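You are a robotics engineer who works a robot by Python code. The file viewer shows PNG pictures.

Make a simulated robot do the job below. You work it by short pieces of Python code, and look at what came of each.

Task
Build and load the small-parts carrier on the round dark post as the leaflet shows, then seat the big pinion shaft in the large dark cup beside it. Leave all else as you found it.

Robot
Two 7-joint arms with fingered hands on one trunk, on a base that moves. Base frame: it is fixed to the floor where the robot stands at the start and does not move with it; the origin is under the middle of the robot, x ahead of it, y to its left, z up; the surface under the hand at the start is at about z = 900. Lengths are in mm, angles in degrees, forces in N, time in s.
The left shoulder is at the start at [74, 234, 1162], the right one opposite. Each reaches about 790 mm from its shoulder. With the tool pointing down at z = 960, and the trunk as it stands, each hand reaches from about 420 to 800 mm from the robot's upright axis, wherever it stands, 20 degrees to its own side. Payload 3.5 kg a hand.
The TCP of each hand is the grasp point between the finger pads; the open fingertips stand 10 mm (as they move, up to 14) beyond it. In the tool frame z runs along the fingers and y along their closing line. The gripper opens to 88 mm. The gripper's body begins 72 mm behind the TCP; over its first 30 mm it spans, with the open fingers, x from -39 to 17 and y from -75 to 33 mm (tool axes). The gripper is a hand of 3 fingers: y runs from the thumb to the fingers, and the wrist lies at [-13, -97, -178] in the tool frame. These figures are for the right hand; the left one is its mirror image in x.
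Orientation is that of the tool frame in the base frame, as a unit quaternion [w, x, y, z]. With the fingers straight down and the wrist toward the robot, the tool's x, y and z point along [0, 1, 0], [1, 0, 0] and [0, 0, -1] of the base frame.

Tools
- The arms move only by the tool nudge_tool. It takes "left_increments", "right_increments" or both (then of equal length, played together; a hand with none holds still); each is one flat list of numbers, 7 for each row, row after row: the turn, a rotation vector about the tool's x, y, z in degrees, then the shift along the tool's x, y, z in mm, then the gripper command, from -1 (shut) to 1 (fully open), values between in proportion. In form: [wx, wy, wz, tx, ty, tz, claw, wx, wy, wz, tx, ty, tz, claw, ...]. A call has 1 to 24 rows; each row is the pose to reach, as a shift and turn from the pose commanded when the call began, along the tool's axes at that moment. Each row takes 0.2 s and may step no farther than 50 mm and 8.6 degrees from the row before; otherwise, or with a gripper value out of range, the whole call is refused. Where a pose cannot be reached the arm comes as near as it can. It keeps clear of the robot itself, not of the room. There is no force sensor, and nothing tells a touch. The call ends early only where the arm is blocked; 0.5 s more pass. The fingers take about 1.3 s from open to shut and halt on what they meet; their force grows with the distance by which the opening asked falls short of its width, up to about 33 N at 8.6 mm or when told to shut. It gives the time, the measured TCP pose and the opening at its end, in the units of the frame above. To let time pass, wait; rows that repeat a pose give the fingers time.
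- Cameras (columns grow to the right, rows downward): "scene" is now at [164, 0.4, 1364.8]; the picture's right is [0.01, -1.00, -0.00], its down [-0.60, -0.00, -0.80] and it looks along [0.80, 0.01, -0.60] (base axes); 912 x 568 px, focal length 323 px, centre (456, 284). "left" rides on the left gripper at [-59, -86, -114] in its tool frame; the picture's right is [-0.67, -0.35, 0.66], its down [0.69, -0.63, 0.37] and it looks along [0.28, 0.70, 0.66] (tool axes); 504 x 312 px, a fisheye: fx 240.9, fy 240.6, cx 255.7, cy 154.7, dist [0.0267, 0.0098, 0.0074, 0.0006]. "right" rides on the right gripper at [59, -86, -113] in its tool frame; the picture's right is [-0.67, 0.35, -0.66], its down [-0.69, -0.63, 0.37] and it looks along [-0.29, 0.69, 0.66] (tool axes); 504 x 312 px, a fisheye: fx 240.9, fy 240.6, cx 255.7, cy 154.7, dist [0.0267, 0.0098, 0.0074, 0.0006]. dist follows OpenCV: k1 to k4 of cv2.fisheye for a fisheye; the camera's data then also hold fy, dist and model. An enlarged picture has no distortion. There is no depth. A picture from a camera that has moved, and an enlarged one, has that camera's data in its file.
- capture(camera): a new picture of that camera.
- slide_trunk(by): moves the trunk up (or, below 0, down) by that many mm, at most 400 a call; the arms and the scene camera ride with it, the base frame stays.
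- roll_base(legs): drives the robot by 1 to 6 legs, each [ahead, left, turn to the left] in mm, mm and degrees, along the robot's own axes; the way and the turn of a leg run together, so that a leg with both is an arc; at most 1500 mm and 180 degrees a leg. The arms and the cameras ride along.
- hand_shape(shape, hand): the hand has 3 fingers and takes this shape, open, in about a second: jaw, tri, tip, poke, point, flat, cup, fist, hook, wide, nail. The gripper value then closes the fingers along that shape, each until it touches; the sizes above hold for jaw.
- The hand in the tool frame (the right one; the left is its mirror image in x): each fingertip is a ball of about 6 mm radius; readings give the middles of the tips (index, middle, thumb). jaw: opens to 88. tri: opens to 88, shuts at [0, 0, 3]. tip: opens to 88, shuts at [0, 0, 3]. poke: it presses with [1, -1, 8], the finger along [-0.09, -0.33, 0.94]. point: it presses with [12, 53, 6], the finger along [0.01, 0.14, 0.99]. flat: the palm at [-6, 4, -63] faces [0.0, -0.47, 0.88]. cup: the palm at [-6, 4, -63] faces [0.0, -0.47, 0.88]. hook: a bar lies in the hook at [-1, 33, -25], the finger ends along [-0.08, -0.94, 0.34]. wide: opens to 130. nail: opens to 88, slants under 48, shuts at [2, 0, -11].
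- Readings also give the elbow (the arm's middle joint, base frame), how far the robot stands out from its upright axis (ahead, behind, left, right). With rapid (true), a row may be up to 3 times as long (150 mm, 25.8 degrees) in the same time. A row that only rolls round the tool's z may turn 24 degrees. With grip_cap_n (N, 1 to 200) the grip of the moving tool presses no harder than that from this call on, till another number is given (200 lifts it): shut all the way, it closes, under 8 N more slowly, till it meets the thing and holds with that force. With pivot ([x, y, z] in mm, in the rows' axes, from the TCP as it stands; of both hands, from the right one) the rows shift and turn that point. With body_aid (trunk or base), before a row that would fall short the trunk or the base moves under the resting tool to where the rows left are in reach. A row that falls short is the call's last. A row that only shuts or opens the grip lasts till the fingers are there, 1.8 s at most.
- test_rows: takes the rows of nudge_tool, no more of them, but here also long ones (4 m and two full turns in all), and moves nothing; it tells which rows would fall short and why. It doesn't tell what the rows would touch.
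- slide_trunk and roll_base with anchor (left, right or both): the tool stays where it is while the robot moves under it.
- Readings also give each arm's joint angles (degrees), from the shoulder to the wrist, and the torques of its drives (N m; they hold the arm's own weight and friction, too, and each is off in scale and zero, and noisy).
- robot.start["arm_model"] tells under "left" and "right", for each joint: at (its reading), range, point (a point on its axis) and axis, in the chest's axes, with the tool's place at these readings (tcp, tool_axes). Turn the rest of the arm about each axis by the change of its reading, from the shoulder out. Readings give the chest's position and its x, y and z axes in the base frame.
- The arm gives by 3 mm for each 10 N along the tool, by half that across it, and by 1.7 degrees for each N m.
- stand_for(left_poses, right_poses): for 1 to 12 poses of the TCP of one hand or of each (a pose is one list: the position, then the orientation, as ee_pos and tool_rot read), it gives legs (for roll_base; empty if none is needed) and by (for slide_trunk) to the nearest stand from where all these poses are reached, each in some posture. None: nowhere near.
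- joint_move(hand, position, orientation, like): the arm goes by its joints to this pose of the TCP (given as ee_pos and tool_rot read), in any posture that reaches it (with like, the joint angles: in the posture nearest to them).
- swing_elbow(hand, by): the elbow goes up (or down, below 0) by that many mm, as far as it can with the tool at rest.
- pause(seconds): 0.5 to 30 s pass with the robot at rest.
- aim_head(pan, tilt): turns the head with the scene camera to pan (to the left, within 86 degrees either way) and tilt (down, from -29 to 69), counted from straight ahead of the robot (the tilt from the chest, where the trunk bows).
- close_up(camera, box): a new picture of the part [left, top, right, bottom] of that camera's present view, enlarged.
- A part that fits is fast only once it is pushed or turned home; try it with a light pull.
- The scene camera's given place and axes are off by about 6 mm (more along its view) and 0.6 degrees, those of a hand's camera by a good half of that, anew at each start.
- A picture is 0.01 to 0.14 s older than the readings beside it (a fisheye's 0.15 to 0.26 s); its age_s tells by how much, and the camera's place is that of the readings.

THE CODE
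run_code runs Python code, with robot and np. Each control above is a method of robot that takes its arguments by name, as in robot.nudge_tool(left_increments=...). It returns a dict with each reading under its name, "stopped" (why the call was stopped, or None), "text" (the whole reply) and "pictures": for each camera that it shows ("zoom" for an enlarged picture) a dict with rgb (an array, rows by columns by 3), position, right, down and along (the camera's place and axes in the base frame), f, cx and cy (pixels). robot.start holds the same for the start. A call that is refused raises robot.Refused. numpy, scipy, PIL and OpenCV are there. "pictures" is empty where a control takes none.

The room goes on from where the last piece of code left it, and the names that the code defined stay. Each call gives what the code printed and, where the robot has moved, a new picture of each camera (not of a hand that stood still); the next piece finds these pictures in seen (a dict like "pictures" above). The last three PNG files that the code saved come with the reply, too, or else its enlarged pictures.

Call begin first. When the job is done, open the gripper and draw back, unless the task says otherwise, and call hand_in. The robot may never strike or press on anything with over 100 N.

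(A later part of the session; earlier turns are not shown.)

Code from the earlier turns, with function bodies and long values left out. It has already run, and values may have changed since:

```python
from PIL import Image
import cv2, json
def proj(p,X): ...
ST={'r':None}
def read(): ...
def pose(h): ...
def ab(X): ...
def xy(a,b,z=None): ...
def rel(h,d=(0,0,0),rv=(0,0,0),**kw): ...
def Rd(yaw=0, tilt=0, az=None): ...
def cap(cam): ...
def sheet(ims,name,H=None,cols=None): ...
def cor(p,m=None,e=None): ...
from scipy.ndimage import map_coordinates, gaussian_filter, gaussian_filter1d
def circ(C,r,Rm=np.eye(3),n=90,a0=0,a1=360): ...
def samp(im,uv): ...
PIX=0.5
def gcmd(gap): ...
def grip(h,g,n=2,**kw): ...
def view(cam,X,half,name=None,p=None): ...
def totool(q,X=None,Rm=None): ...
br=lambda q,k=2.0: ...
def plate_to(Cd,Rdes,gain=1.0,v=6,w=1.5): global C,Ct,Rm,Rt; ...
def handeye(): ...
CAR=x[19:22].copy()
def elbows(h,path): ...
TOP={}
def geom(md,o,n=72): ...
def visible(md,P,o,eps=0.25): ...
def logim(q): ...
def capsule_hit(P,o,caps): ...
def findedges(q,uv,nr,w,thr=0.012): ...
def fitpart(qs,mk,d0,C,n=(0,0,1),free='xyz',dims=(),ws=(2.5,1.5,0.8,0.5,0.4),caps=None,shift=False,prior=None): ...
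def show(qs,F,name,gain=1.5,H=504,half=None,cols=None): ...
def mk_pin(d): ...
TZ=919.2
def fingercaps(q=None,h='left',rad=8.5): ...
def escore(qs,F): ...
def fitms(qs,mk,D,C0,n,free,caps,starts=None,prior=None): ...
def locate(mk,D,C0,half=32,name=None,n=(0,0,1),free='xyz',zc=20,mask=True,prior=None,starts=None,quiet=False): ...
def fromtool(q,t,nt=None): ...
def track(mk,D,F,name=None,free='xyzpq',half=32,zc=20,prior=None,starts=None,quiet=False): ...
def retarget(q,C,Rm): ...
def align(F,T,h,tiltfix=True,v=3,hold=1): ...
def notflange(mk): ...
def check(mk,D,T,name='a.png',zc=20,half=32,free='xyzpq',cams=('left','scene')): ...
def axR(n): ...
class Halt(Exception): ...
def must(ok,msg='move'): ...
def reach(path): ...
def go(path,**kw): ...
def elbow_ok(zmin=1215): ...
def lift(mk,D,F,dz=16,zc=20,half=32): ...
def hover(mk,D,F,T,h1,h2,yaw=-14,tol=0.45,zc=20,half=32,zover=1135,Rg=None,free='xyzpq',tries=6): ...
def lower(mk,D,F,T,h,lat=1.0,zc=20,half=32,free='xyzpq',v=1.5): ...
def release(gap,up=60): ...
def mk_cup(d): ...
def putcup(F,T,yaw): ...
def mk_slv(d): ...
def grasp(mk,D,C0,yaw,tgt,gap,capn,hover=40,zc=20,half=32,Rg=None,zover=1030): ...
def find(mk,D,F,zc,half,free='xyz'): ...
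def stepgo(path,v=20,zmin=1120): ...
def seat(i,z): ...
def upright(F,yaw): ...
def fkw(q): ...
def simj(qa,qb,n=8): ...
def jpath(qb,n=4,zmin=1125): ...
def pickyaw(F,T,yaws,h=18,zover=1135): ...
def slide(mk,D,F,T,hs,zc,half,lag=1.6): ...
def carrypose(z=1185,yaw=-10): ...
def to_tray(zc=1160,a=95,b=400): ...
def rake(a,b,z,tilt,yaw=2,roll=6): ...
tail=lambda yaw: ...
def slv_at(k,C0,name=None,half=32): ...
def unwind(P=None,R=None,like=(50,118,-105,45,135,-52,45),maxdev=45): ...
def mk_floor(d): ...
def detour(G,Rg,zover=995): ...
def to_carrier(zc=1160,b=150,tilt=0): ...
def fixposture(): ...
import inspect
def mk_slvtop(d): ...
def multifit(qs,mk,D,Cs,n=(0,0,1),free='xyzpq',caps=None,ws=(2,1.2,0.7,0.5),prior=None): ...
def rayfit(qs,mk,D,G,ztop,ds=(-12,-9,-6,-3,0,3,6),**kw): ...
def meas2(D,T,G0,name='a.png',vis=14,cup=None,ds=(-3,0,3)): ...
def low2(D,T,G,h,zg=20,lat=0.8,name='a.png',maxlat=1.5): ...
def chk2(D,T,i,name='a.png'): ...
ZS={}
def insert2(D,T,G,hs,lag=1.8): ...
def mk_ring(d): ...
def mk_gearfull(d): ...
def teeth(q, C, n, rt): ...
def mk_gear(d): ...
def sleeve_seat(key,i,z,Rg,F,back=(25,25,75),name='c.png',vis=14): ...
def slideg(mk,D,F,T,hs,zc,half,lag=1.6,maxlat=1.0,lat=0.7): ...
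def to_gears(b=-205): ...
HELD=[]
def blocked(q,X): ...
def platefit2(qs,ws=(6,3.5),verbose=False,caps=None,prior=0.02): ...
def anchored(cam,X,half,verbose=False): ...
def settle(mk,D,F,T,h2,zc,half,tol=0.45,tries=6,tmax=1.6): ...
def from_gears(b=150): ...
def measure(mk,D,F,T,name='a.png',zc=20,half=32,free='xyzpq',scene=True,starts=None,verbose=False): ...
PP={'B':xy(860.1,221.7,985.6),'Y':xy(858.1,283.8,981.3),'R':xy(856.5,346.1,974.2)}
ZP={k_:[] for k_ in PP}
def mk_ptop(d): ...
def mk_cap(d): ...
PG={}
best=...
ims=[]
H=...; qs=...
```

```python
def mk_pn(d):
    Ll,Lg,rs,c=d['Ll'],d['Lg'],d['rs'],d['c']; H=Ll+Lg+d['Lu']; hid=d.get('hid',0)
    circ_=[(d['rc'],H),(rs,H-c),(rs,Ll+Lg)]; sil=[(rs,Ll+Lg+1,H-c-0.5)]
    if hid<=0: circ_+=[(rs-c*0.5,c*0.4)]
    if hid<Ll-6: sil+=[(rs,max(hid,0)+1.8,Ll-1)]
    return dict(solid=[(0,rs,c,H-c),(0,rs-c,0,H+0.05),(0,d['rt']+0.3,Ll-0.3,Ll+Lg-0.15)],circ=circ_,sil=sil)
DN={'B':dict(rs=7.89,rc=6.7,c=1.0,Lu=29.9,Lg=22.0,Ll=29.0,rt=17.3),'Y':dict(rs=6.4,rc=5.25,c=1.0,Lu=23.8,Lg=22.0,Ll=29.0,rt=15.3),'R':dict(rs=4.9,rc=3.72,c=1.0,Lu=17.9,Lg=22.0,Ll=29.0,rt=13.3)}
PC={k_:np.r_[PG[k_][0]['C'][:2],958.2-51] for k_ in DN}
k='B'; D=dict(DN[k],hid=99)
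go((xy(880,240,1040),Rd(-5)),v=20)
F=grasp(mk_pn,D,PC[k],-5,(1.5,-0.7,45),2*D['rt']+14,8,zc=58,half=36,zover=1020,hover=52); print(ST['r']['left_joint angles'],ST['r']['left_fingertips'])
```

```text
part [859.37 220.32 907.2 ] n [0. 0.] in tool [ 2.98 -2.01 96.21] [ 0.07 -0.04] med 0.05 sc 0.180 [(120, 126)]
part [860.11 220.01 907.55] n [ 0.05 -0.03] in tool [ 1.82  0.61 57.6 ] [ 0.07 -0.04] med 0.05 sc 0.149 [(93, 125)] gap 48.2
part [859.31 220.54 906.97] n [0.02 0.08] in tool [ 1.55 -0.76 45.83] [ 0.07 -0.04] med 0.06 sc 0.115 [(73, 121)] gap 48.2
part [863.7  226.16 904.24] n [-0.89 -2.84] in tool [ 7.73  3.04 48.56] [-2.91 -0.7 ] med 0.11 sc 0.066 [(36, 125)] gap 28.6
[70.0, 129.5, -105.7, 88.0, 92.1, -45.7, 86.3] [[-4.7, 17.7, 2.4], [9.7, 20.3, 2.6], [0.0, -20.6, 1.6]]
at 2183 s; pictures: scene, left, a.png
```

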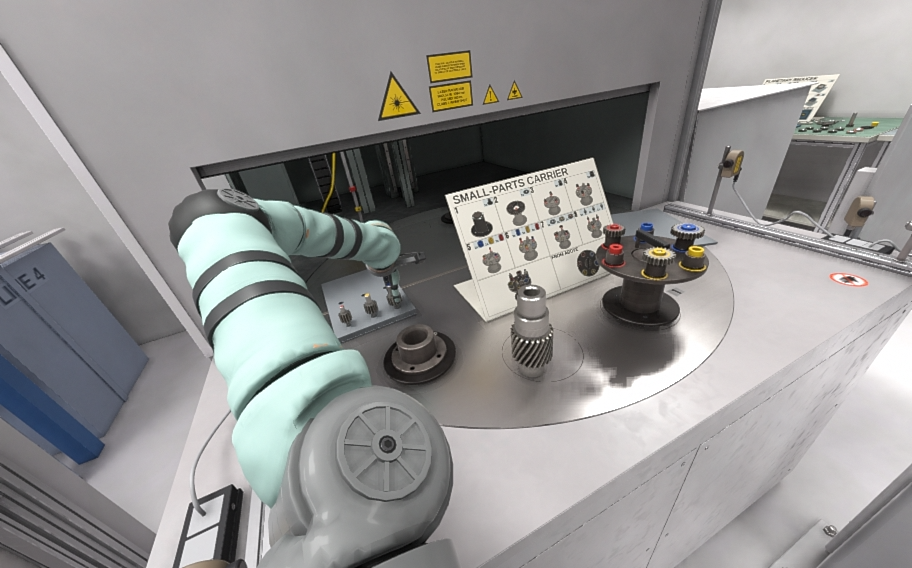

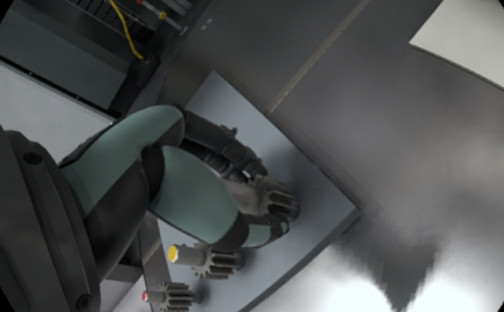

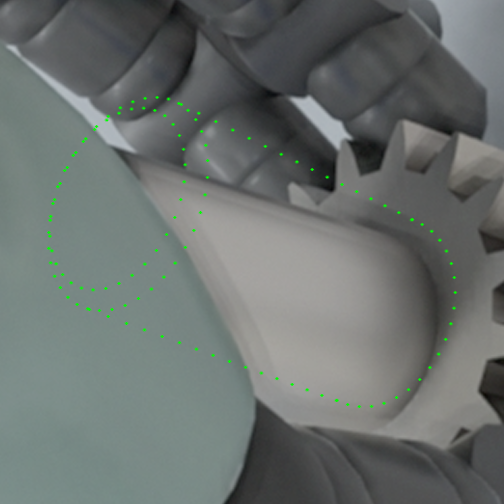

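```python
def rectify(q,C,Rm,half,S=600):
    g=(np.arange(S)+0.5)/S*2*half-half; X,Y=np.meshgrid(g,-g); W=C+np.c_[X.ravel(),Y.ravel(),0*X.ravel()]@Rm.T
    uv=(proj(q,W)-PIX).reshape(S,S,2).astype(np.float32); return cv2.remap(q['rgb'],uv[...,0],uv[...,1],cv2.INTER_CUBIC)
ims=[]; TQ={}
for k_,j in (('B',2),('Y',3),('R',2)):
    H,qs=PG[k_]; q=qs[j]; d=dict(DN[k_],hid=99); Ht=d['Ll']+d['Lg']+d['Lu']
    G=fitpart([q],mk_pn,d,H['C']+H['sh'][j]-[0,0,Ht],free='xyz',ws=(1,0.6,0.4)); C=G['C']+[0,0,51]; TQ[k_]=(q,G['C'])
    im=rectify(q,C,np.eye(3),20); nt_,ph=teeth(q,C,(0,0,1),d['rt']+1); print(k_,nt_,np.degrees(ph))
    for r_ in (d['rt'],d['rt']-4): cv2.circle(im,(300,300),int(r_*15),(0,255,0),1)
    ims.append(im)
sheet(ims,'a.png',cols=3)
```

```text
B 16 8.359195
Y 14 -2.0966456
R 12 -13.291233
at 2183 s; pictures: a.png
```

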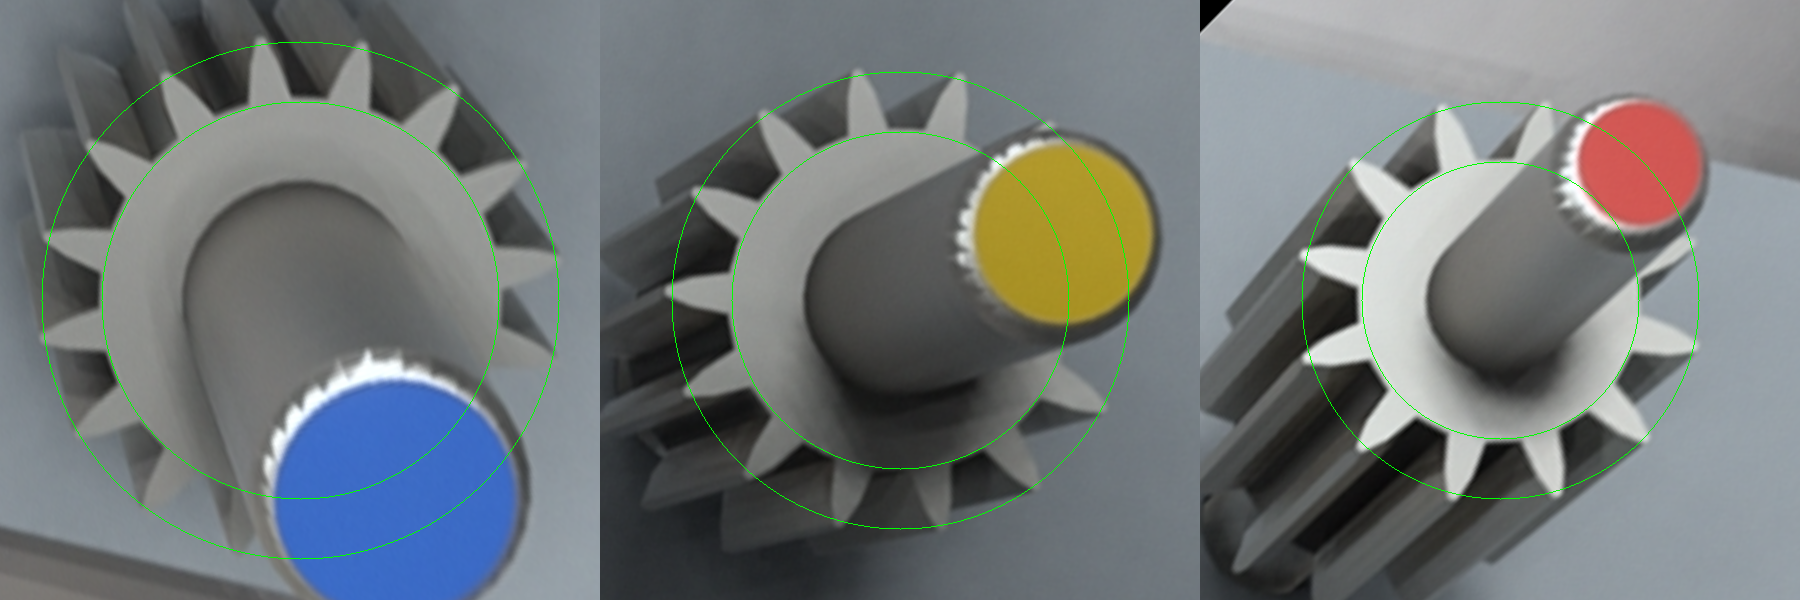

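```python
_geom0=geom; _fitpart0=fitpart
def geom(md,o,n=72):
    P,T,I=_geom0(md,o,n)
    if 'extra' in md: P=np.vstack([P,md['extra'][0]]); T=np.vstack([T,md['extra'][1]]); I=np.r_[I,[200]*len(md['extra'][0])]
    return P,T,I
def toothpts(d,z):
    s=np.array([0.8,1.9,3.0]); w=d['w0']+d['w1']*s+d['w2']*s*s; dw=d['w1']+2*d['w2']*s; P=[];T=[]
    for sg in (1,-1): P.append(np.c_[d['rr']+s,sg*w]); T.append(np.c_[np.ones(3),sg*dw])
    a=np.pi/d['nt']+np.array([-0.45,0.45])/d['rr']; P.append(d['rr']*np.c_[np.cos(a),np.sin(a)]); T.append(np.c_[-np.sin(a),np.cos(a)])
    P=np.vstack(P); T=np.vstack(T); T/=np.linalg.norm(T,axis=1)[:,None]; p=(P[:,0]+1j*P[:,1]); t=(T[:,0]+1j*T[:,1])
    e=np.exp(1j*(np.radians(d['ph'])+np.arange(d['nt'])*2*np.pi/d['nt']))[:,None]; p=(p*e).ravel(); t=(t*e).ravel()
    return np.c_[p.real,p.imag,0*p.real+z],np.c_[t.real,t.imag,0*p.real]
_mk_pn0=mk_pn
def mk_pn(d):
    m=_mk_pn0(d); m['extra']=toothpts(d,d['Ll']+d['Lg']); return m
def gm(q):
    if '_gm' not in q: q['_gm']=np.sqrt(sum(np.gradient(im)[0]**2+np.gradient(im)[1]**2 for im in logim(q))/3)
    return q['_gm']
def fitpart(qs,mk,d0,C,n=(0,0,1),free='xyz',dims=(),caps=None,**kw):
    if 'nt' in d0:
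        q=qs[0]; Rm=axR(np.array(n,float)); best=None
        if '_gs' not in q: q['_gs']=gaussian_filter(np.minimum(gm(q),0.06),1.5)
        for ph in np.arange(12)*30/d0['nt']:
            W=np.array(C)+toothpts(dict(d0,ph=ph),d0['Ll']+d0['Lg'])[0]@Rm.T
            if caps is not None: W=W[~capsule_hit(W,q['position'],caps)]
            s=np.nanmean(samp(q['_gs'],proj(q,W)-PIX))
            if best is None or s>best[0]: best=(s,ph)
        d0=dict(d0,ph=best[1]); dims=list(dims)+['ph']
    return _fitpart0(qs,mk,d0,C,n,free=free,dims=dims,caps=caps,**kw)
for k_,nt_,rr in (('B',16,13.4),('Y',14,11.4),('R',12,9.4)):
    DN[k_].update(nt=nt_,rr=rr,rt=rr+4.15,w0=1.3,w1=0.0,w2=-0.058,ph=0.0); q,C=TQ[k_]
    G=fitpart([q],mk_pn,dict(DN[k_],hid=99),C,free='xyzpq',dims=['rr','w0','w2','Lu'],ws=(0.8,0.6,0.4),prior=dict(p=0.3,q=0.3,Lu=0.2,z=0.1)); print(k_,{a:round(float(G['d'][a]),2) for a in ('rr','w0','w2','Lu','ph')},G['inl'],G['med'],np.degrees(ab(G['n'])[:2]))
    DN[k_].update({a:float(G['d'][a]) for a in ('rr','w0','w2')})
    if k_=='B': show([q],G,'b.png')
_fc0=fingercaps
def fingercaps(q=None,h='left',rad=8.5):
    caps=_fc0(q,h,rad); a,b,r_=caps[-1]; caps[-1]=(a,b,r_+3); a,b,r_=caps[-2]; caps.append((a*0.45+b*0.55,b,14.5)); return caps
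D=dict(DN[k],hid=99); F['t']=np.array([1.5,-0.7,45.5]); F['nt']=np.array([0,0,-1.])
STT=[(0,(0.9,0.6,0.4)),(0,(1.6,1.0,0.6,0.4)),(-1,(1.2,0.8,0.5)),(1,(1.2,0.8,0.5))]
F=track(mk_pn,D,F,name='a.png',zc=45,half=36,starts=STT)
```

```text
B {'rr': 13.44, 'w0': 1.34, 'w2': -0.07, 'Lu': 29.67, 'ph': 8.75} [(199, 227)] 0.02874026110182814 [ 0.11 -0.35]
Y {'rr': 11.46, 'w0': 1.29, 'w2': -0.06, 'Lu': 23.82, 'ph': 23.45} [(181, 200)] 0.03786242804464658 [0.2  0.01]
R {'rr': 9.48, 'w0': 1.27, 'w2': -0.06, 'Lu': 18.01, 'ph': 16.71} [(164, 178)] 0.034427724320973886 [0.06 0.11]
part [855.44 218.99 907.39] n [3.56 1.57] in tool [-0.22 -4.53 45.41] [1.86 3.35] med 0.10 sc 0.091 [(57, 149)] gap 28.6
at 2185 s; pictures: b.png, a.png
```

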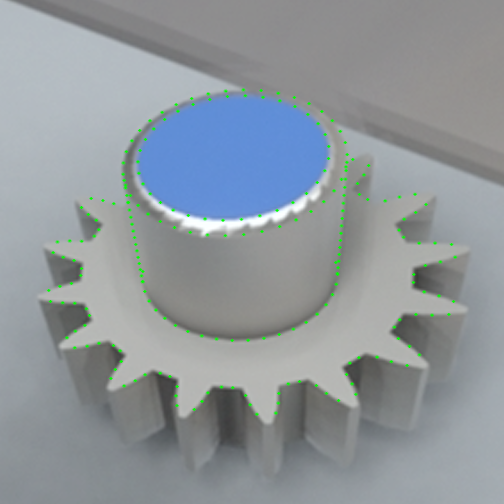

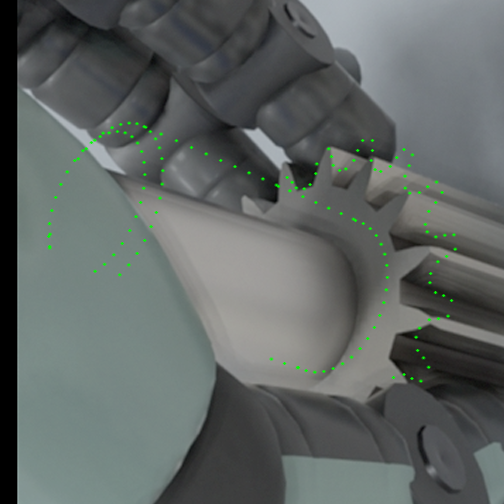

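```python
def gridfit(qs,mk,D,C0,n,caps,rng=4.5,step=1.5,top=4,free='xyzpq',prior=None,dzs=(0,)):
    q=qs[0]; gm(q); q.setdefault('_gs',gaussian_filter(np.minimum(q['_gm'],0.06),1.5)); Rm=axR(np.array(n,float)); cand=[]
    o=Rm.T@(q['position']-C0)
    for ph in np.arange(8)*45/D['nt']:
        md=mk(dict(D,ph=ph)); P,T_,I=geom(md,o); v=visible(md,P,o); W=C0+P[v]@Rm.T; W=W[~capsule_hit(W,q['position'],caps)]
        for dz in dzs:
          for dx in np.arange(-rng,rng+.1,step/2):
            for dy in np.arange(-rng,rng+.1,step/2):
                cand.append((np.nanmean(samp(q['_gs'],proj(q,W+[dx,dy,dz])-PIX)),dx,dy,dz))
    cand.sort(reverse=True); out=[]; used=[]
    for s,dx,dy,dz in cand:
        if any(np.hypot(dx-u[0],dy-u[1])<1.2 and dz==u[2] for u in used): continue
        used.append((dx,dy,dz))
        try: G=fitpart(qs,mk,D,C0+[dx,dy,dz],n,free=free,ws=(1.0,0.7,0.5,0.4),caps=caps,prior=prior); out.append(G)
        except Exception: pass
        if len(used)>=top: break
    return max(out,key=lambda G:sum(i[0] for i in G['inl']))
read(); P,R=pose('left')
q=cor(view('left',P+[0,0,0],36)); qsn=cor(view('scene',P,45))
G=gridfit([q],mk_pn,D,PC[k],(0,0,1),fingercaps(q),prior=dict(p=0.1,q=0.1,z=0.1)); t,Rw=totool(q,G['C']); print(ab(G['C']),np.degrees(ab(G['n'])[:2]),G['inl'],t)
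show([q],G,'a.png'); show([qsn],dict(uv=[proj(qsn,np.array([P+[0,0,45],P-[0,0,45]]))]),'b.png',H=700)
```

```text
[860.26 224.92 906.38] [ 0.57 -0.58] [(74, 129)] [ 6.13 -0.22 46.3 ]
at 2190 s; pictures: scene, a.png, b.png
```

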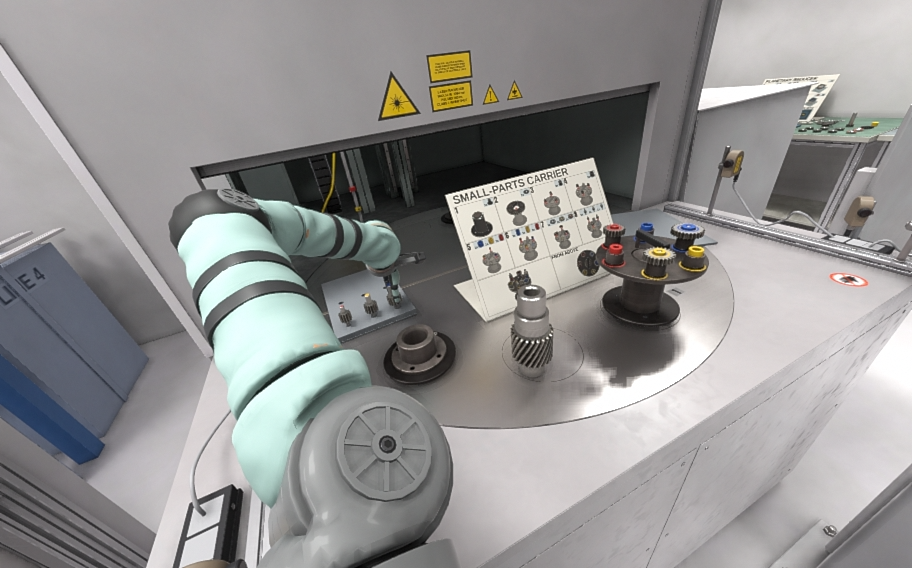

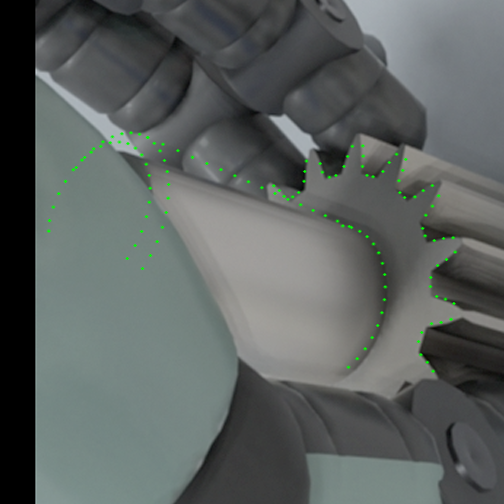

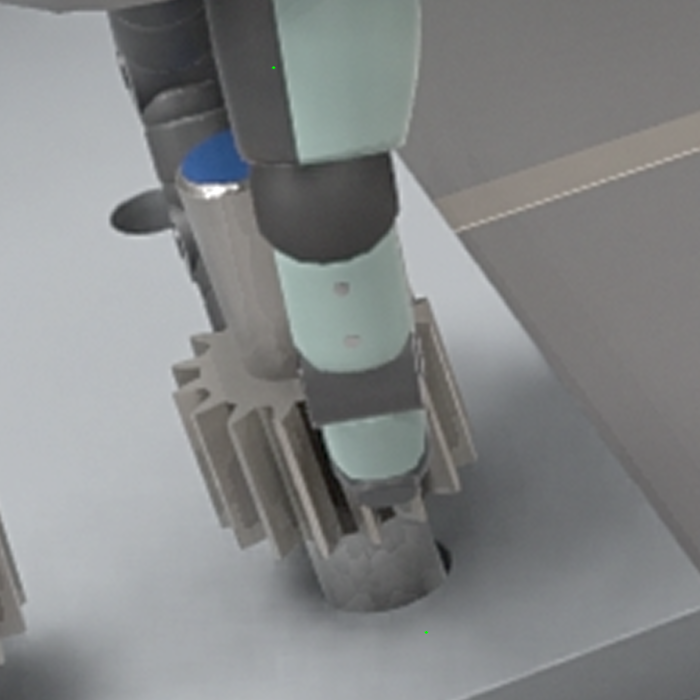

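```python
def ptrack(D,F,name=None,rng=3.0,free='xyzpq',prior=None,half=36,zc=42):
    P,R=pose('left'); q=cor(view('left',P+R@(F['t']+F['nt']*zc),half)); C0,n=fromtool(q,F['t'],F['nt']); 
    # turn about the gear's top, which is what the camera sees best
    G=gridfit([q],mk_pn,D,C0,n,fingercaps(q),rng=rng,free=free,prior=prior); G['q']=q; G['t'],Rw=totool(q,G['C']); G['nt']=Rw@G['n']; G['tg']=G['t']+G['nt']*(D['Ll']+13)
    print('part',ab(G['C']),'n',np.degrees(ab(G['n'])[:2]),'in tool',G['t'],'at grip',G['tg'],np.degrees(G['nt'][:2]),'med %.2f'%G['med'],G['inl'],'gap',ST['r']['left_finger_gap'])
    if name: show([q],G,name)
    return G
F=ptrack(D,dict(t=np.array([2.5,-0.5,46.0]),nt=np.array([0.06,0,-1.])),'c.png')
grip('left',gcmd(48),n=4); read()
F=ptrack(D,dict(t=np.array([2.5,-0.5,46.0]),nt=np.array([0.,0,-1.])),'a.png',rng=4.5)
```

```text
part [859.59 221.   906.94] n [0.16 3.28] in tool [ 2.16 -0.55 45.75] at grip [ 4.55 -0.68  3.82] [ 3.26 -0.18] med 0.04 [(95, 127)] gap 28.8
part [859.2  220.78 906.69] n [ 0.05 -0.08] in tool [ 1.77 -0.91 46.12] at grip [ 1.72 -0.91  4.12] [-0.08  0.  ] med 0.05 [(133, 162)] gap 47.7
at 2199 s; pictures: scene, left, c.png, a.png
```

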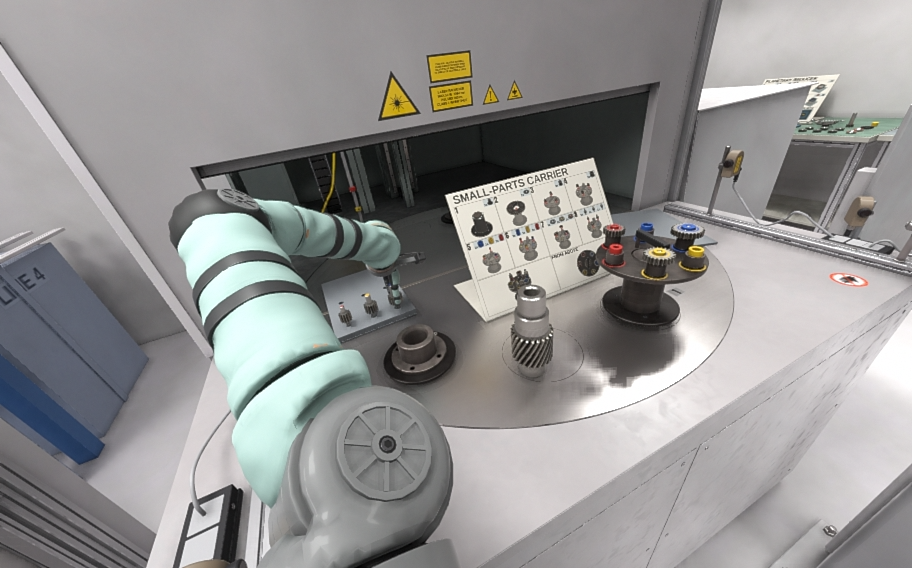

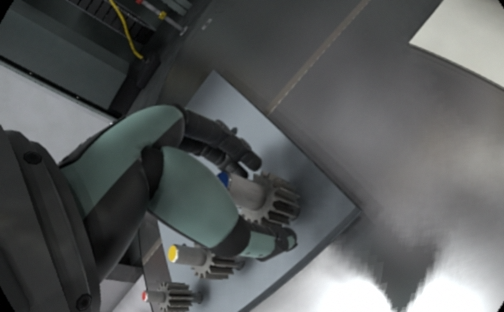

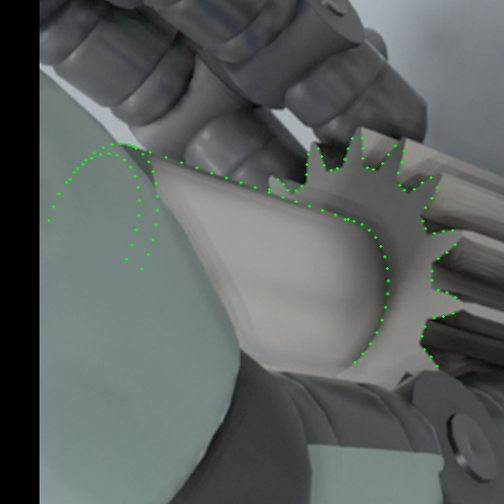

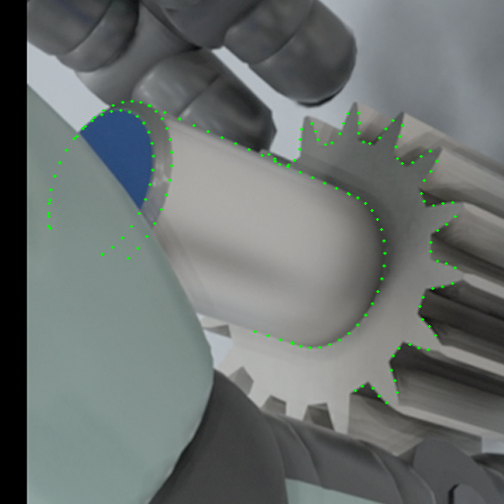

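```python
def centre(D,F,tgt,tol=0.5,n=4):
    for i in range(n):
        e=F['t']-np.array(tgt); 
        if np.linalg.norm(e[:2])<tol and abs(e[2])<1.2: break
        must(np.linalg.norm(e)<6,'far off'); rel('left',pose('left')[1]@e,v=3,hold=1); read(); F['t']=np.array(tgt,float); F=ptrack(D,F,free='xyz')
    return F
F=centre(D,F,(0.5,-0.7,45.5))
grip('left',-1,n=3,grip_cap_n=8); read(); F=ptrack(D,F,'a.png',rng=4.5); print(ST['r']['left_fingertips'])
```

```text
part [859.13 221.1  907.36] n [ 0.06 -0.14] in tool [ 0.61 -0.73 45.38] at grip [ 0.55 -0.73  3.38] [-0.08  0.  ] med 0.04 [(141, 175)] gap 47.7
part [859.16 220.6  907.5 ] n [-0.38 -0.56] in tool [ 0.06 -0.75 45.04] at grip [-0.34 -1.04  3.04] [-0.54 -0.4 ] med 0.05 [(142, 180)] gap 29.7
[[-6.0, 19.9, 3.4], [10.0, 20.1, 2.9], [-0.7, -22.7, 2.0]]
at 2209 s; pictures: scene, left, a.png
```

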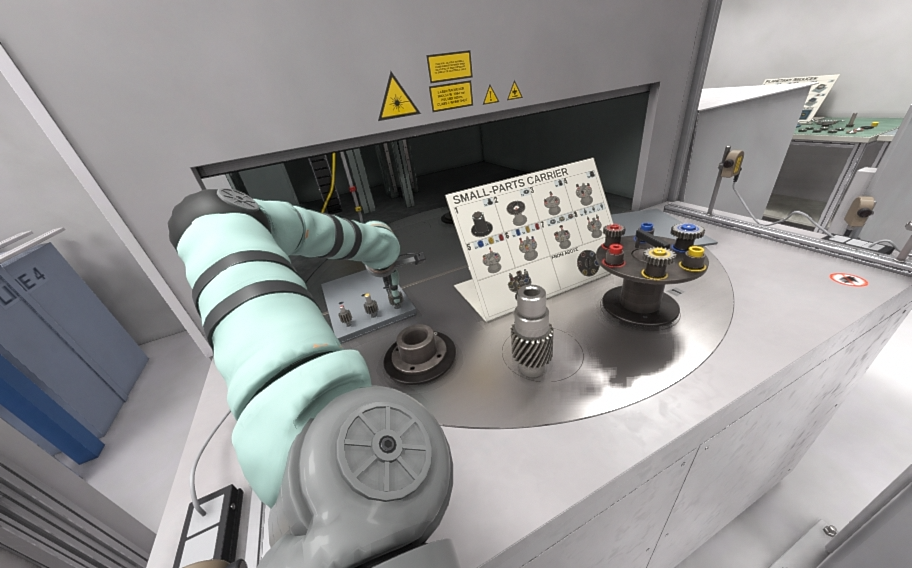

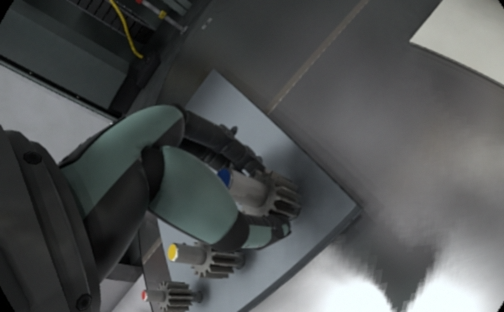

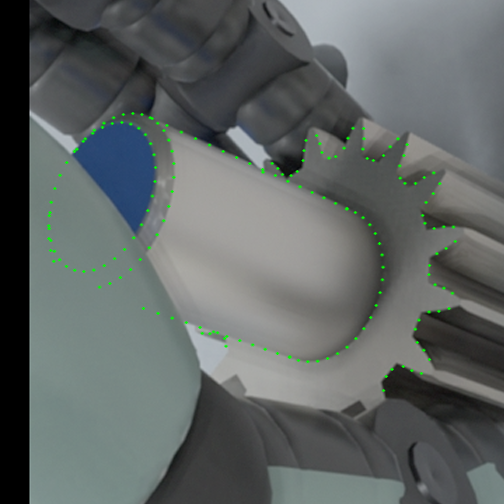

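```python
for dz in (7,8,12):
    t0=F['t'].copy(); e=PC[k]-F['C']; rel('left',(0,0,dz),v=2,hold=1); read(); F=ptrack(D,F,'a.png'); must(np.linalg.norm(F['t']-t0)<4,'slipped')
qsn=cor(view('scene',F['C']+[0,0,35],45)); caps=fingercaps(F['q']); best=None
for L in (26,28,30,32):
    d=dict(DN[k],Ll=L); C=F['C']+F['n']*(29-L)
    def mk_pn_top(d):
        m=mk_pn(d); dz=d['Ll']-29
        return dict(solid=[(a,b,z0-dz,z1-dz) for a,b,z0,z1 in m['solid']],circ=[(r,z-dz) for r,z in m['circ']],sil=[(r,z0-dz,z1-dz) for r,z0,z1 in m['sil']],extra=(m['extra'][0]-[0,0,dz],m['extra'][1]))
    G=fitpart([F['q'],qsn],mk_pn_top,d,F['C'],F['n'],free='xyzpq',dims=['Ll'],shift=True,ws=(1.5,1,0.7,0.5),caps=caps); print(L,G['d']['Ll'],G['inl'],G['sh'].round(1).tolist())
    if best is None or G['inl'][1][0]>best['inl'][1][0]: best=G
show([F['q'],qsn],best,'b.png',H=700)
```

```text
part [858.28 218.81 913.22] n [ 0.33 -1.22] in tool [-0.28 -0.76 46.19] at grip [-1.13 -0.55  4.2 ] [-1.16  0.29] med 0.06 [(152, 189)] gap 28.2
part [858.82 218.15 920.98] n [0.01 0.86] in tool [-2.16 -0.53 46.11] at grip [-1.57 -0.7   4.11] [ 0.81 -0.23] med 0.05 [(145, 188)] gap 28.2
part [859.52 218.43 932.42] n [-0.05  1.14] in tool [-2.17 -0.54 46.24] at grip [-1.36 -0.66  4.25] [ 1.11 -0.15] med 0.06 [(138, 185)] gap 28.4
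26 27.089628751777596 [(109, 196), (32, 66)] [[0.5, -0.4, -0.4], [-0.5, 1.7, 0.4]]
28 29.8604456289425 [(155, 203), (56, 67)] [[0.1, -0.7, -0.4], [-0.1, 0.8, 0.4]]
30 29.86118401255232 [(155, 205), (56, 67)] [[0.1, -0.7, -0.4], [-0.1, 0.8, 0.4]]
32 32.17672755128896 [(145, 206), (51, 68)] [[0.1, -0.2, -0.1], [-7.8, 4.4, 5.2]]
at 2227 s; pictures: scene, left, a.png, b.png
```

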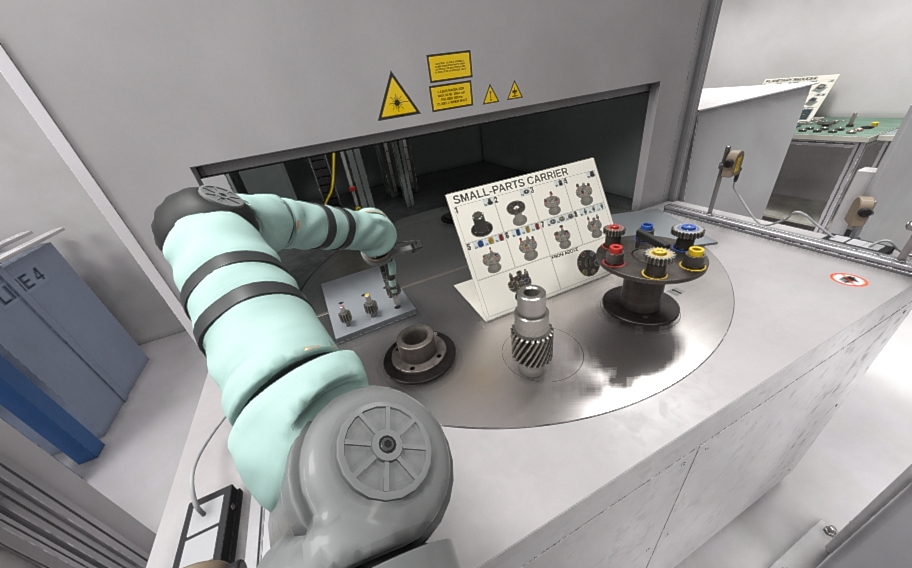

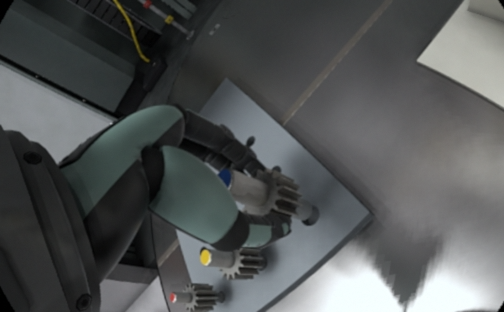

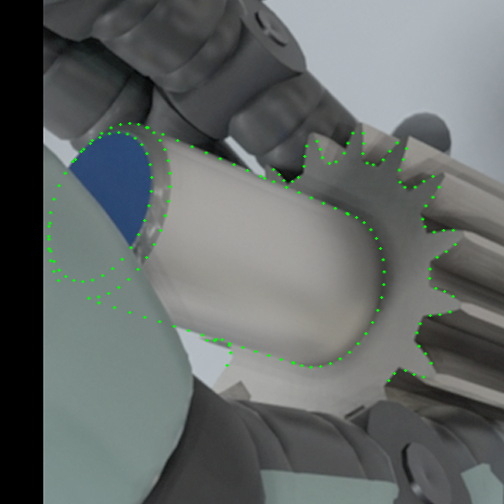

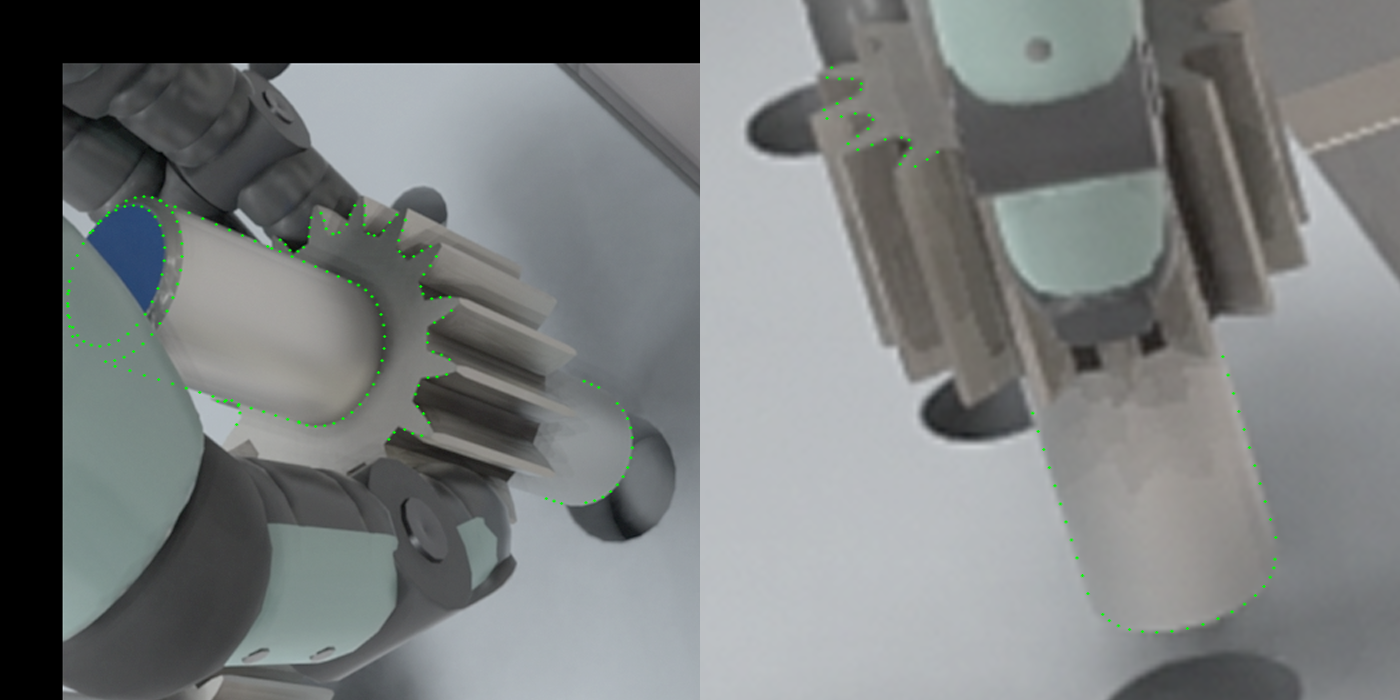

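```python
for k_ in DN: DN[k_]['Ll']=29.9
PC={k_:np.r_[PG[k_][0]['C'][:2],958.2-51.9] for k_ in DN}
D=DN[k]; F['t']=F['t']-F['nt']*0.9; F=ptrack(D,F)
to_carrier(zc=1195); F=ptrack(D,F,'a.png')
Rg=pickyaw(F,seat(1,5.8),(15,5,-5),h=31,zover=1190)
T=sleeve_seat('longB',1,5.7,Rg,F,back=(15,20,40),vis=9); T[2]=CAR[2]+5.8
```

```text
part [859.43 218.43 931.58] n [-0.03  1.25] in tool [-2.18 -0.63 47.09] at grip [-1.26 -0.74  4.2 ] [ 1.22 -0.14] med 0.06 [(154, 202)] gap 28.4
[ 856.  221. 1005.] elbow [ 574.  439. 1274.] [72.3, 134.5, -98.5, 88.8, 98.4, -56.0, 81.7]
[ 862.  211. 1047.] elbow [ 573.  448. 1275.] [74.1, 135.6, -93.2, 85.1, 104.8, -60.2, 71.0]
[ 850.  187. 1074.] elbow [ 573.  440. 1279.] [72.2, 134.2, -85.2, 85.0, 106.5, -68.4, 74.9]
[ 749.  140. 1107.] elbow [ 558.  445. 1298.] [67.7, 136.8, -68.9, 103.8, 108.5, -85.0, 98.2]
[ 680.   91. 1194.] elbow [ 567.  403. 1302.] [59.5, 129.2, -39.5, 100.0, 124.8, -114.4, 114.3]
drive [] now a,b [ 62.05 150.18] -104.8 t 2243.5
part [ 668.37 -180.76 1145.31] n [-1.02  0.66] in tool [-1.71  0.83 48.31] at grip [-1.49 -0.1   5.42] [ 0.29 -1.24] med 0.05 [(164, 210)] gap 27.3
yaw 15
sleeve at [-0.71 -0.47 -0.1 ] [(216, 226), (131, 216)] hand only [-0.79 -0.57  0.  ]
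at 2257 s; pictures: scene, right, left, a.png, c.png
```

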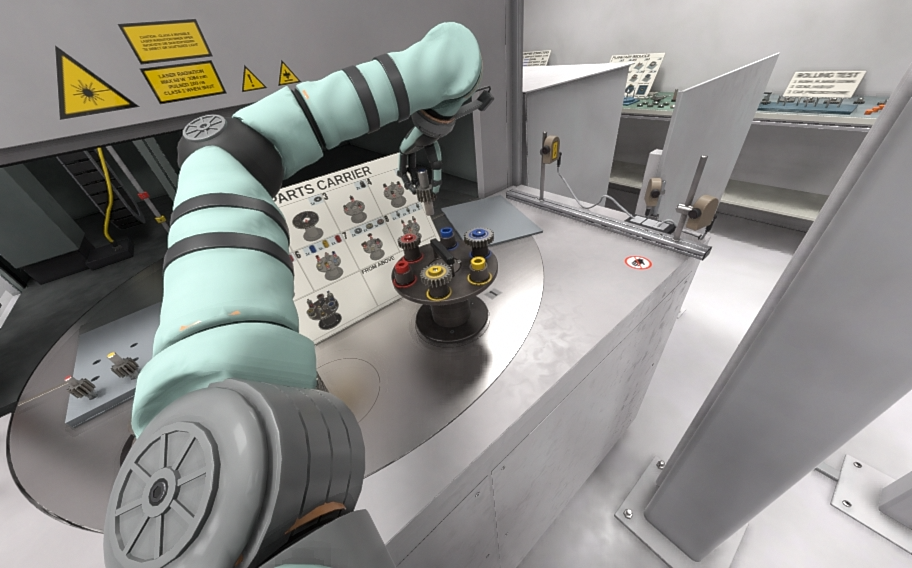

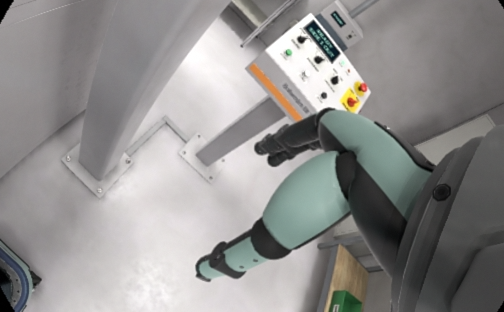

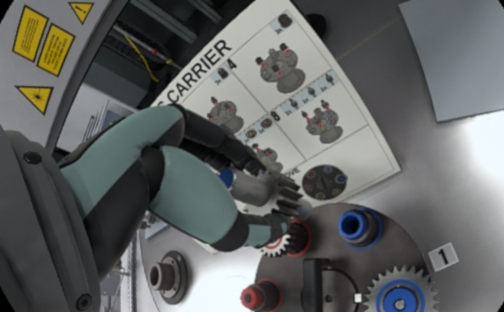

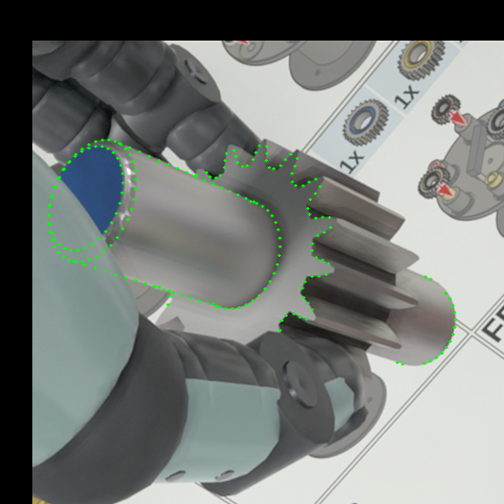

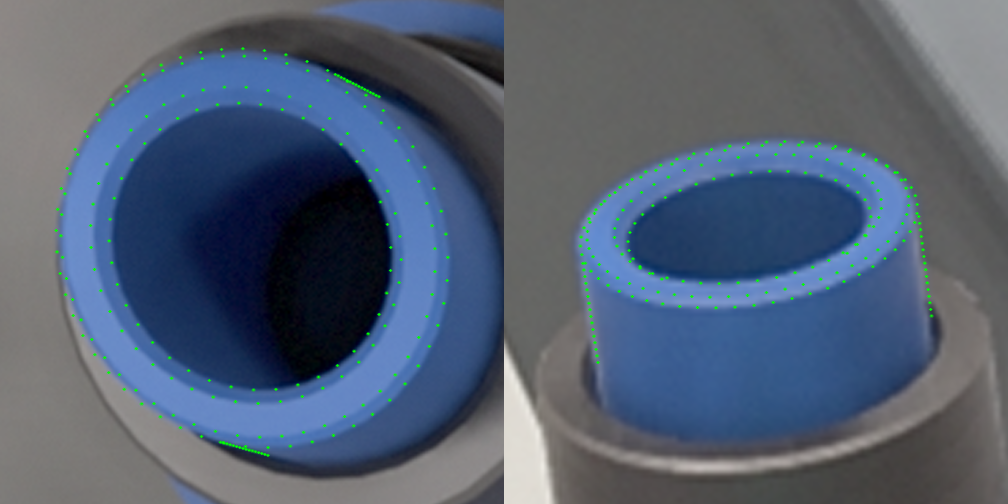

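```python
def pmeasure(D,F,T,name='a.png',hexp=None,rng=2.25,mouth=28.2):
    P,R=pose('left'); C=P+R@F['t']; h=(C-T)[2] if hexp is None else hexp
    d=dict(D,hid=max(0,mouth+0.7-h)); HELD[:]=[(C,D['rs'],0,82),(C,D['rt'],29.9,52)]
    ql=anchored('left',P+R@(F['t']+F['nt']*40),38); qsn=anchored('scene',C,30); HELD[:]=[]
    C0,n=fromtool(ql,F['t'],F['nt']); caps=fingercaps(ql)
    F1=gridfit([ql],mk_pn,d,C0,n,caps,rng=rng,top=3); qs=[ql,qsn]
    G=fitpart(qs,mk_pn,d,F1['C'],F1['n'],free='xyzpq',ws=(1.2,0.8,0.6,0.45),caps=caps)
    G['q']=ql; G['qs']=qs; G['t'],Rw=totool(ql,G['C']); G['nt']=Rw@G['n']; e=G['C']-T
    G['em']=e+G['n']*max(0,mouth-e[2])
    print(' off',ab(e),'at mouth',ab(G['em'])[:2],'n',np.degrees(ab(G['n'])[:2]),'hand-only diff',ab(F1['C']-G['C']).round(1),'in tool',G['t'],np.degrees(G['nt'][:2]),'med %.2f'%G['med'],G['inl'],'gap',ST['r']['left_finger_gap'])
    if name: show(qs,G,name,H=600)
    must(G['inl'][0][0]>0.5*G['inl'][0][1] and G['inl'][1][0]>0.45*G['inl'][1][1],'poor fit')
    return G
def phover(D,F,T,Rg,h1=39,h2=31,tol=0.45,tries=7,zover=None):
    G=T+[0,0,h1]-Rg@F['t']; go([(np.r_[G[:2],max(zover or 0,G[2]+12)],Rg),(G,Rg)],v=12,hold=1); elbow_ok(1200); read(); F=pmeasure(D,F,T)
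    for i in range(tries):
        tilt=np.degrees(np.arccos(F['n'][2])); e=F['C']-T
        if i and np.linalg.norm(e[:2])<tol and abs(e[2]-h2)<1.3 and tilt<1.3: return F
        align(F,T,h2,tiltfix=tilt>0.9 and i<4); read(); F=pmeasure(D,F,T)
    must(np.linalg.norm((F['C']-T)[:2])<1.6*tol,'not aligned'); return F
F=ptrack(D,F); print(ST['r']['left_joint angles'],ab(ST['r']['left_elbow']))
F=phover(D,F,T,upright(F,12)); print(ST['r']['left_joint angles'])
```

```text
part [ 625.18 -282.94 1104.37] n [0.64 0.51] in tool [-2.11  0.21 48.64] at grip [-1.74  0.03  5.74] [ 0.5  -0.24] med 0.05 [(157, 208)] gap 29.1
[124.6, 96.3, -104.6, 85.8, 136.5, -147.9, 166.9] [ 562.02   -8.01 1281.  ]
  plate [(1, 57)] [-1.39 -0.23  0.72] [-0.21 -0.2  -0.01] e 0.032
 off [ 0.29  1.95 37.82] at mouth [0.29 1.95] n [0.41 0.12] hand-only diff [-0. -0.  0.] in tool [-1.94  0.18 48.73] [ 0.59 -0.18] med 0.07 [(154, 205), (33, 223)] gap 28.9
Traceback (most recent call last):
  File "code173", line 23, in <module>
    F=phover(D,F,T,upright(F,12)); print(ST['r']['left_joint angles'])
  File "code173", line 16, in phover
    G=T+[0,0,h1]-Rg@F['t']; go([(np.r_[G[:2],max(zover or 0,G[2]+12)],Rg),(G,Rg)],v=12,hold=1); elbow_ok(1200); read(); F=pmeasure(D,F,T)
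                                                                                                                          ~~~~~~~~^^^^^^^
  File "code173", line 13, in pmeasure
    must(G['inl'][0][0]>0.5*G['inl'][0][1] and G['inl'][1][0]>0.45*G['inl'][1][1],'poor fit')
    ~~~~^^^^^^^^^^^^^^^^^^^^^^^^^^^^^^^^^^^^^^^^^^^^^^^^^^^^^^^^^^^^^^^^^^^^^^^^^^^^^^^^^^^^^
  File "code72", line 7, in must
    if not ok: raise Halt(msg)
               ^^^^^^^^^^^^^^^
Halt: poor fit
at 2269 s; pictures: scene, left, a.png
```

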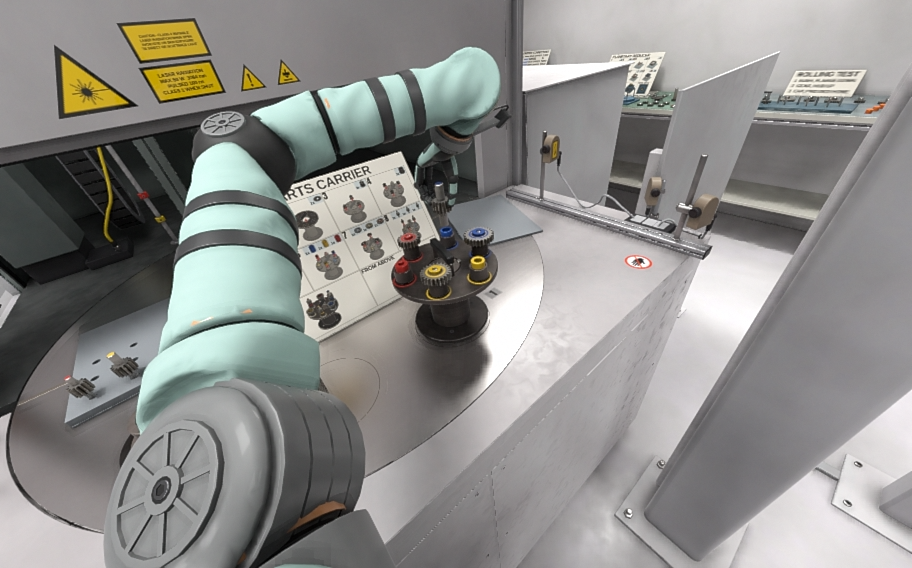

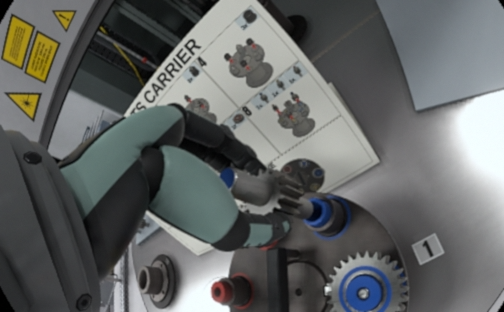

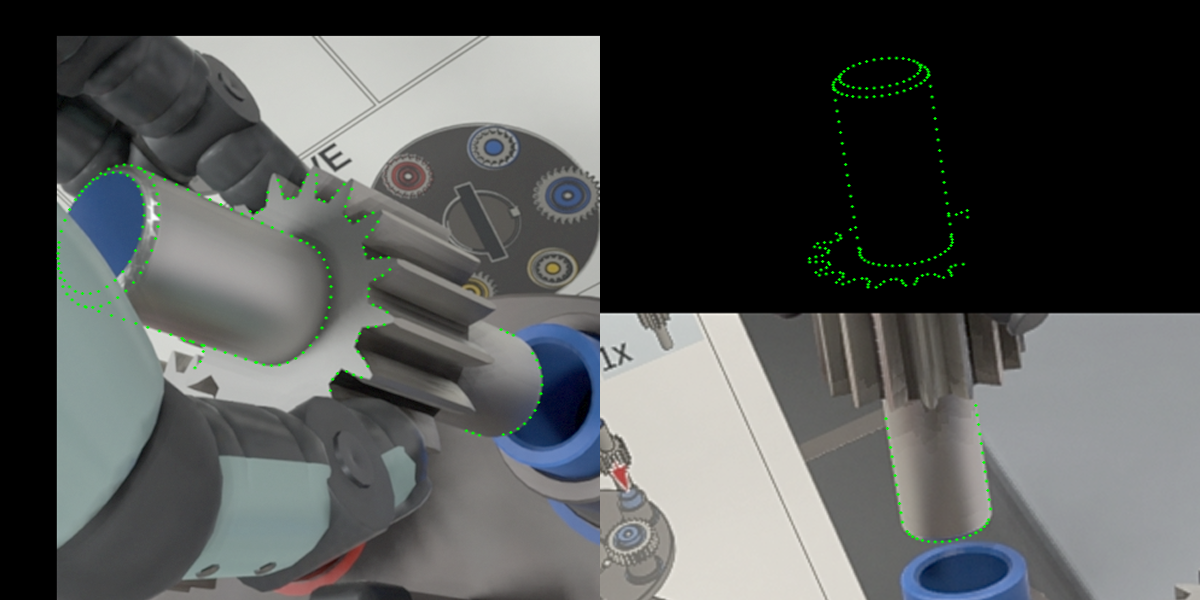

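```python
_anch1=anchored
def anchored(cam,X,half,verbose=False):
    if cam!='scene': return _anch1(cam,X,half,verbose)
    p=cap(cam); q=cor(view(cam,CAR+[0,0,10],80,p=p)); C,Rm,g=platefit2({i:q for i in range(6)},verbose=verbose,caps=fingercaps())
    z=cor(view(cam,X,half,p=p)); return retarget(q,C,Rm)(z)
exec(inspect.getsource(pmeasure).replace("anchored('scene',C,30)","anchored('scene',C+[0,0,30],50)"))
F=pmeasure(D,F,T)
def psettle(D,F,T,h2=31,tol=0.45,tries=7):
    for i in range(tries):
        tilt=np.degrees(np.arccos(F['n'][2])); e=F['C']-T
        if np.linalg.norm(e[:2])<tol and abs(e[2]-h2)<1.3 and tilt<1.3: return F
        align(F,T,h2,tiltfix=tilt>0.9 and i<4); read(); F=pmeasure(D,F,T)
    must(np.linalg.norm((F['C']-T)[:2])<1.6*tol,'not aligned'); return F
F=psettle(D,F,T); print(ST['r']['left_joint angles'])
```

```text
plate [(1, 57)] [-1.4  -0.22  0.81] [-0.18 -0.17 -0.01] e 0.032
 off [ 0.55  2.04 37.77] at mouth [0.55 2.04] n [ 0.21 -0.01] hand-only diff [-0.3 -0.3  0.1] in tool [-1.91  0.49 48.83] [ 0.48 -0.38] med 0.11 [(143, 207), (150, 224)] gap 28.9
  plate [(1, 57)] [-0.4  -0.78  1.35] [-0.32 -0.29 -0.  ] e 0.030
 off [-1.07 -0.69 31.7 ] at mouth [-1.07 -0.69] n [0.18 0.16] hand-only diff [-0.2 -0.1 -0. ] in tool [-1.96  0.25 48.67] [ 0.79 -0.48] med 0.09 [(148, 205), (157, 229)] gap 29.2
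  plate [(1, 57)] [-0.47 -1.57  0.58] [-0.26 -0.31 -0.01] e 0.031
 off [-0.53 -0.89 31.12] at mouth [-0.53 -0.89] n [0.3  0.29] hand-only diff [-0.1 -0.1  0. ] in tool [-2.04  0.19 48.77] [ 0.85 -0.42] med 0.09 [(155, 206), (153, 228)] gap 29.2
  plate [(1, 57)] [-1.19  0.04  0.24] [-0.18 -0.19 -0.  ] e 0.029
 off [-0.13  0.81 31.56] at mouth [-0.13  0.81] n [0.08 0.15] hand-only diff [-0.1 -0.1 -0.1] in tool [-1.77  0.15 48.67] [ 0.6 -0.6] med 0.10 [(152, 207), (161, 228)] gap 29.0
  plate [(1, 57)] [-1.24 -0.59 -0.21] [-0.18 -0.19 -0.01] e 0.027
 off [ 0.02 -0.01 30.81] at mouth [ 0.02 -0.01] n [0.1  0.07] hand-only diff [-0.2 -0.2  0. ] in tool [-1.73  0.21 48.76] [ 0.59 -0.6 ] med 0.10 [(146, 207), (161, 228)] gap 29.0
[122.2, 93.6, -107.4, 87.9, 130.1, -137.4, 162.6]
at 2310 s; pictures: scene, left, a.png
```

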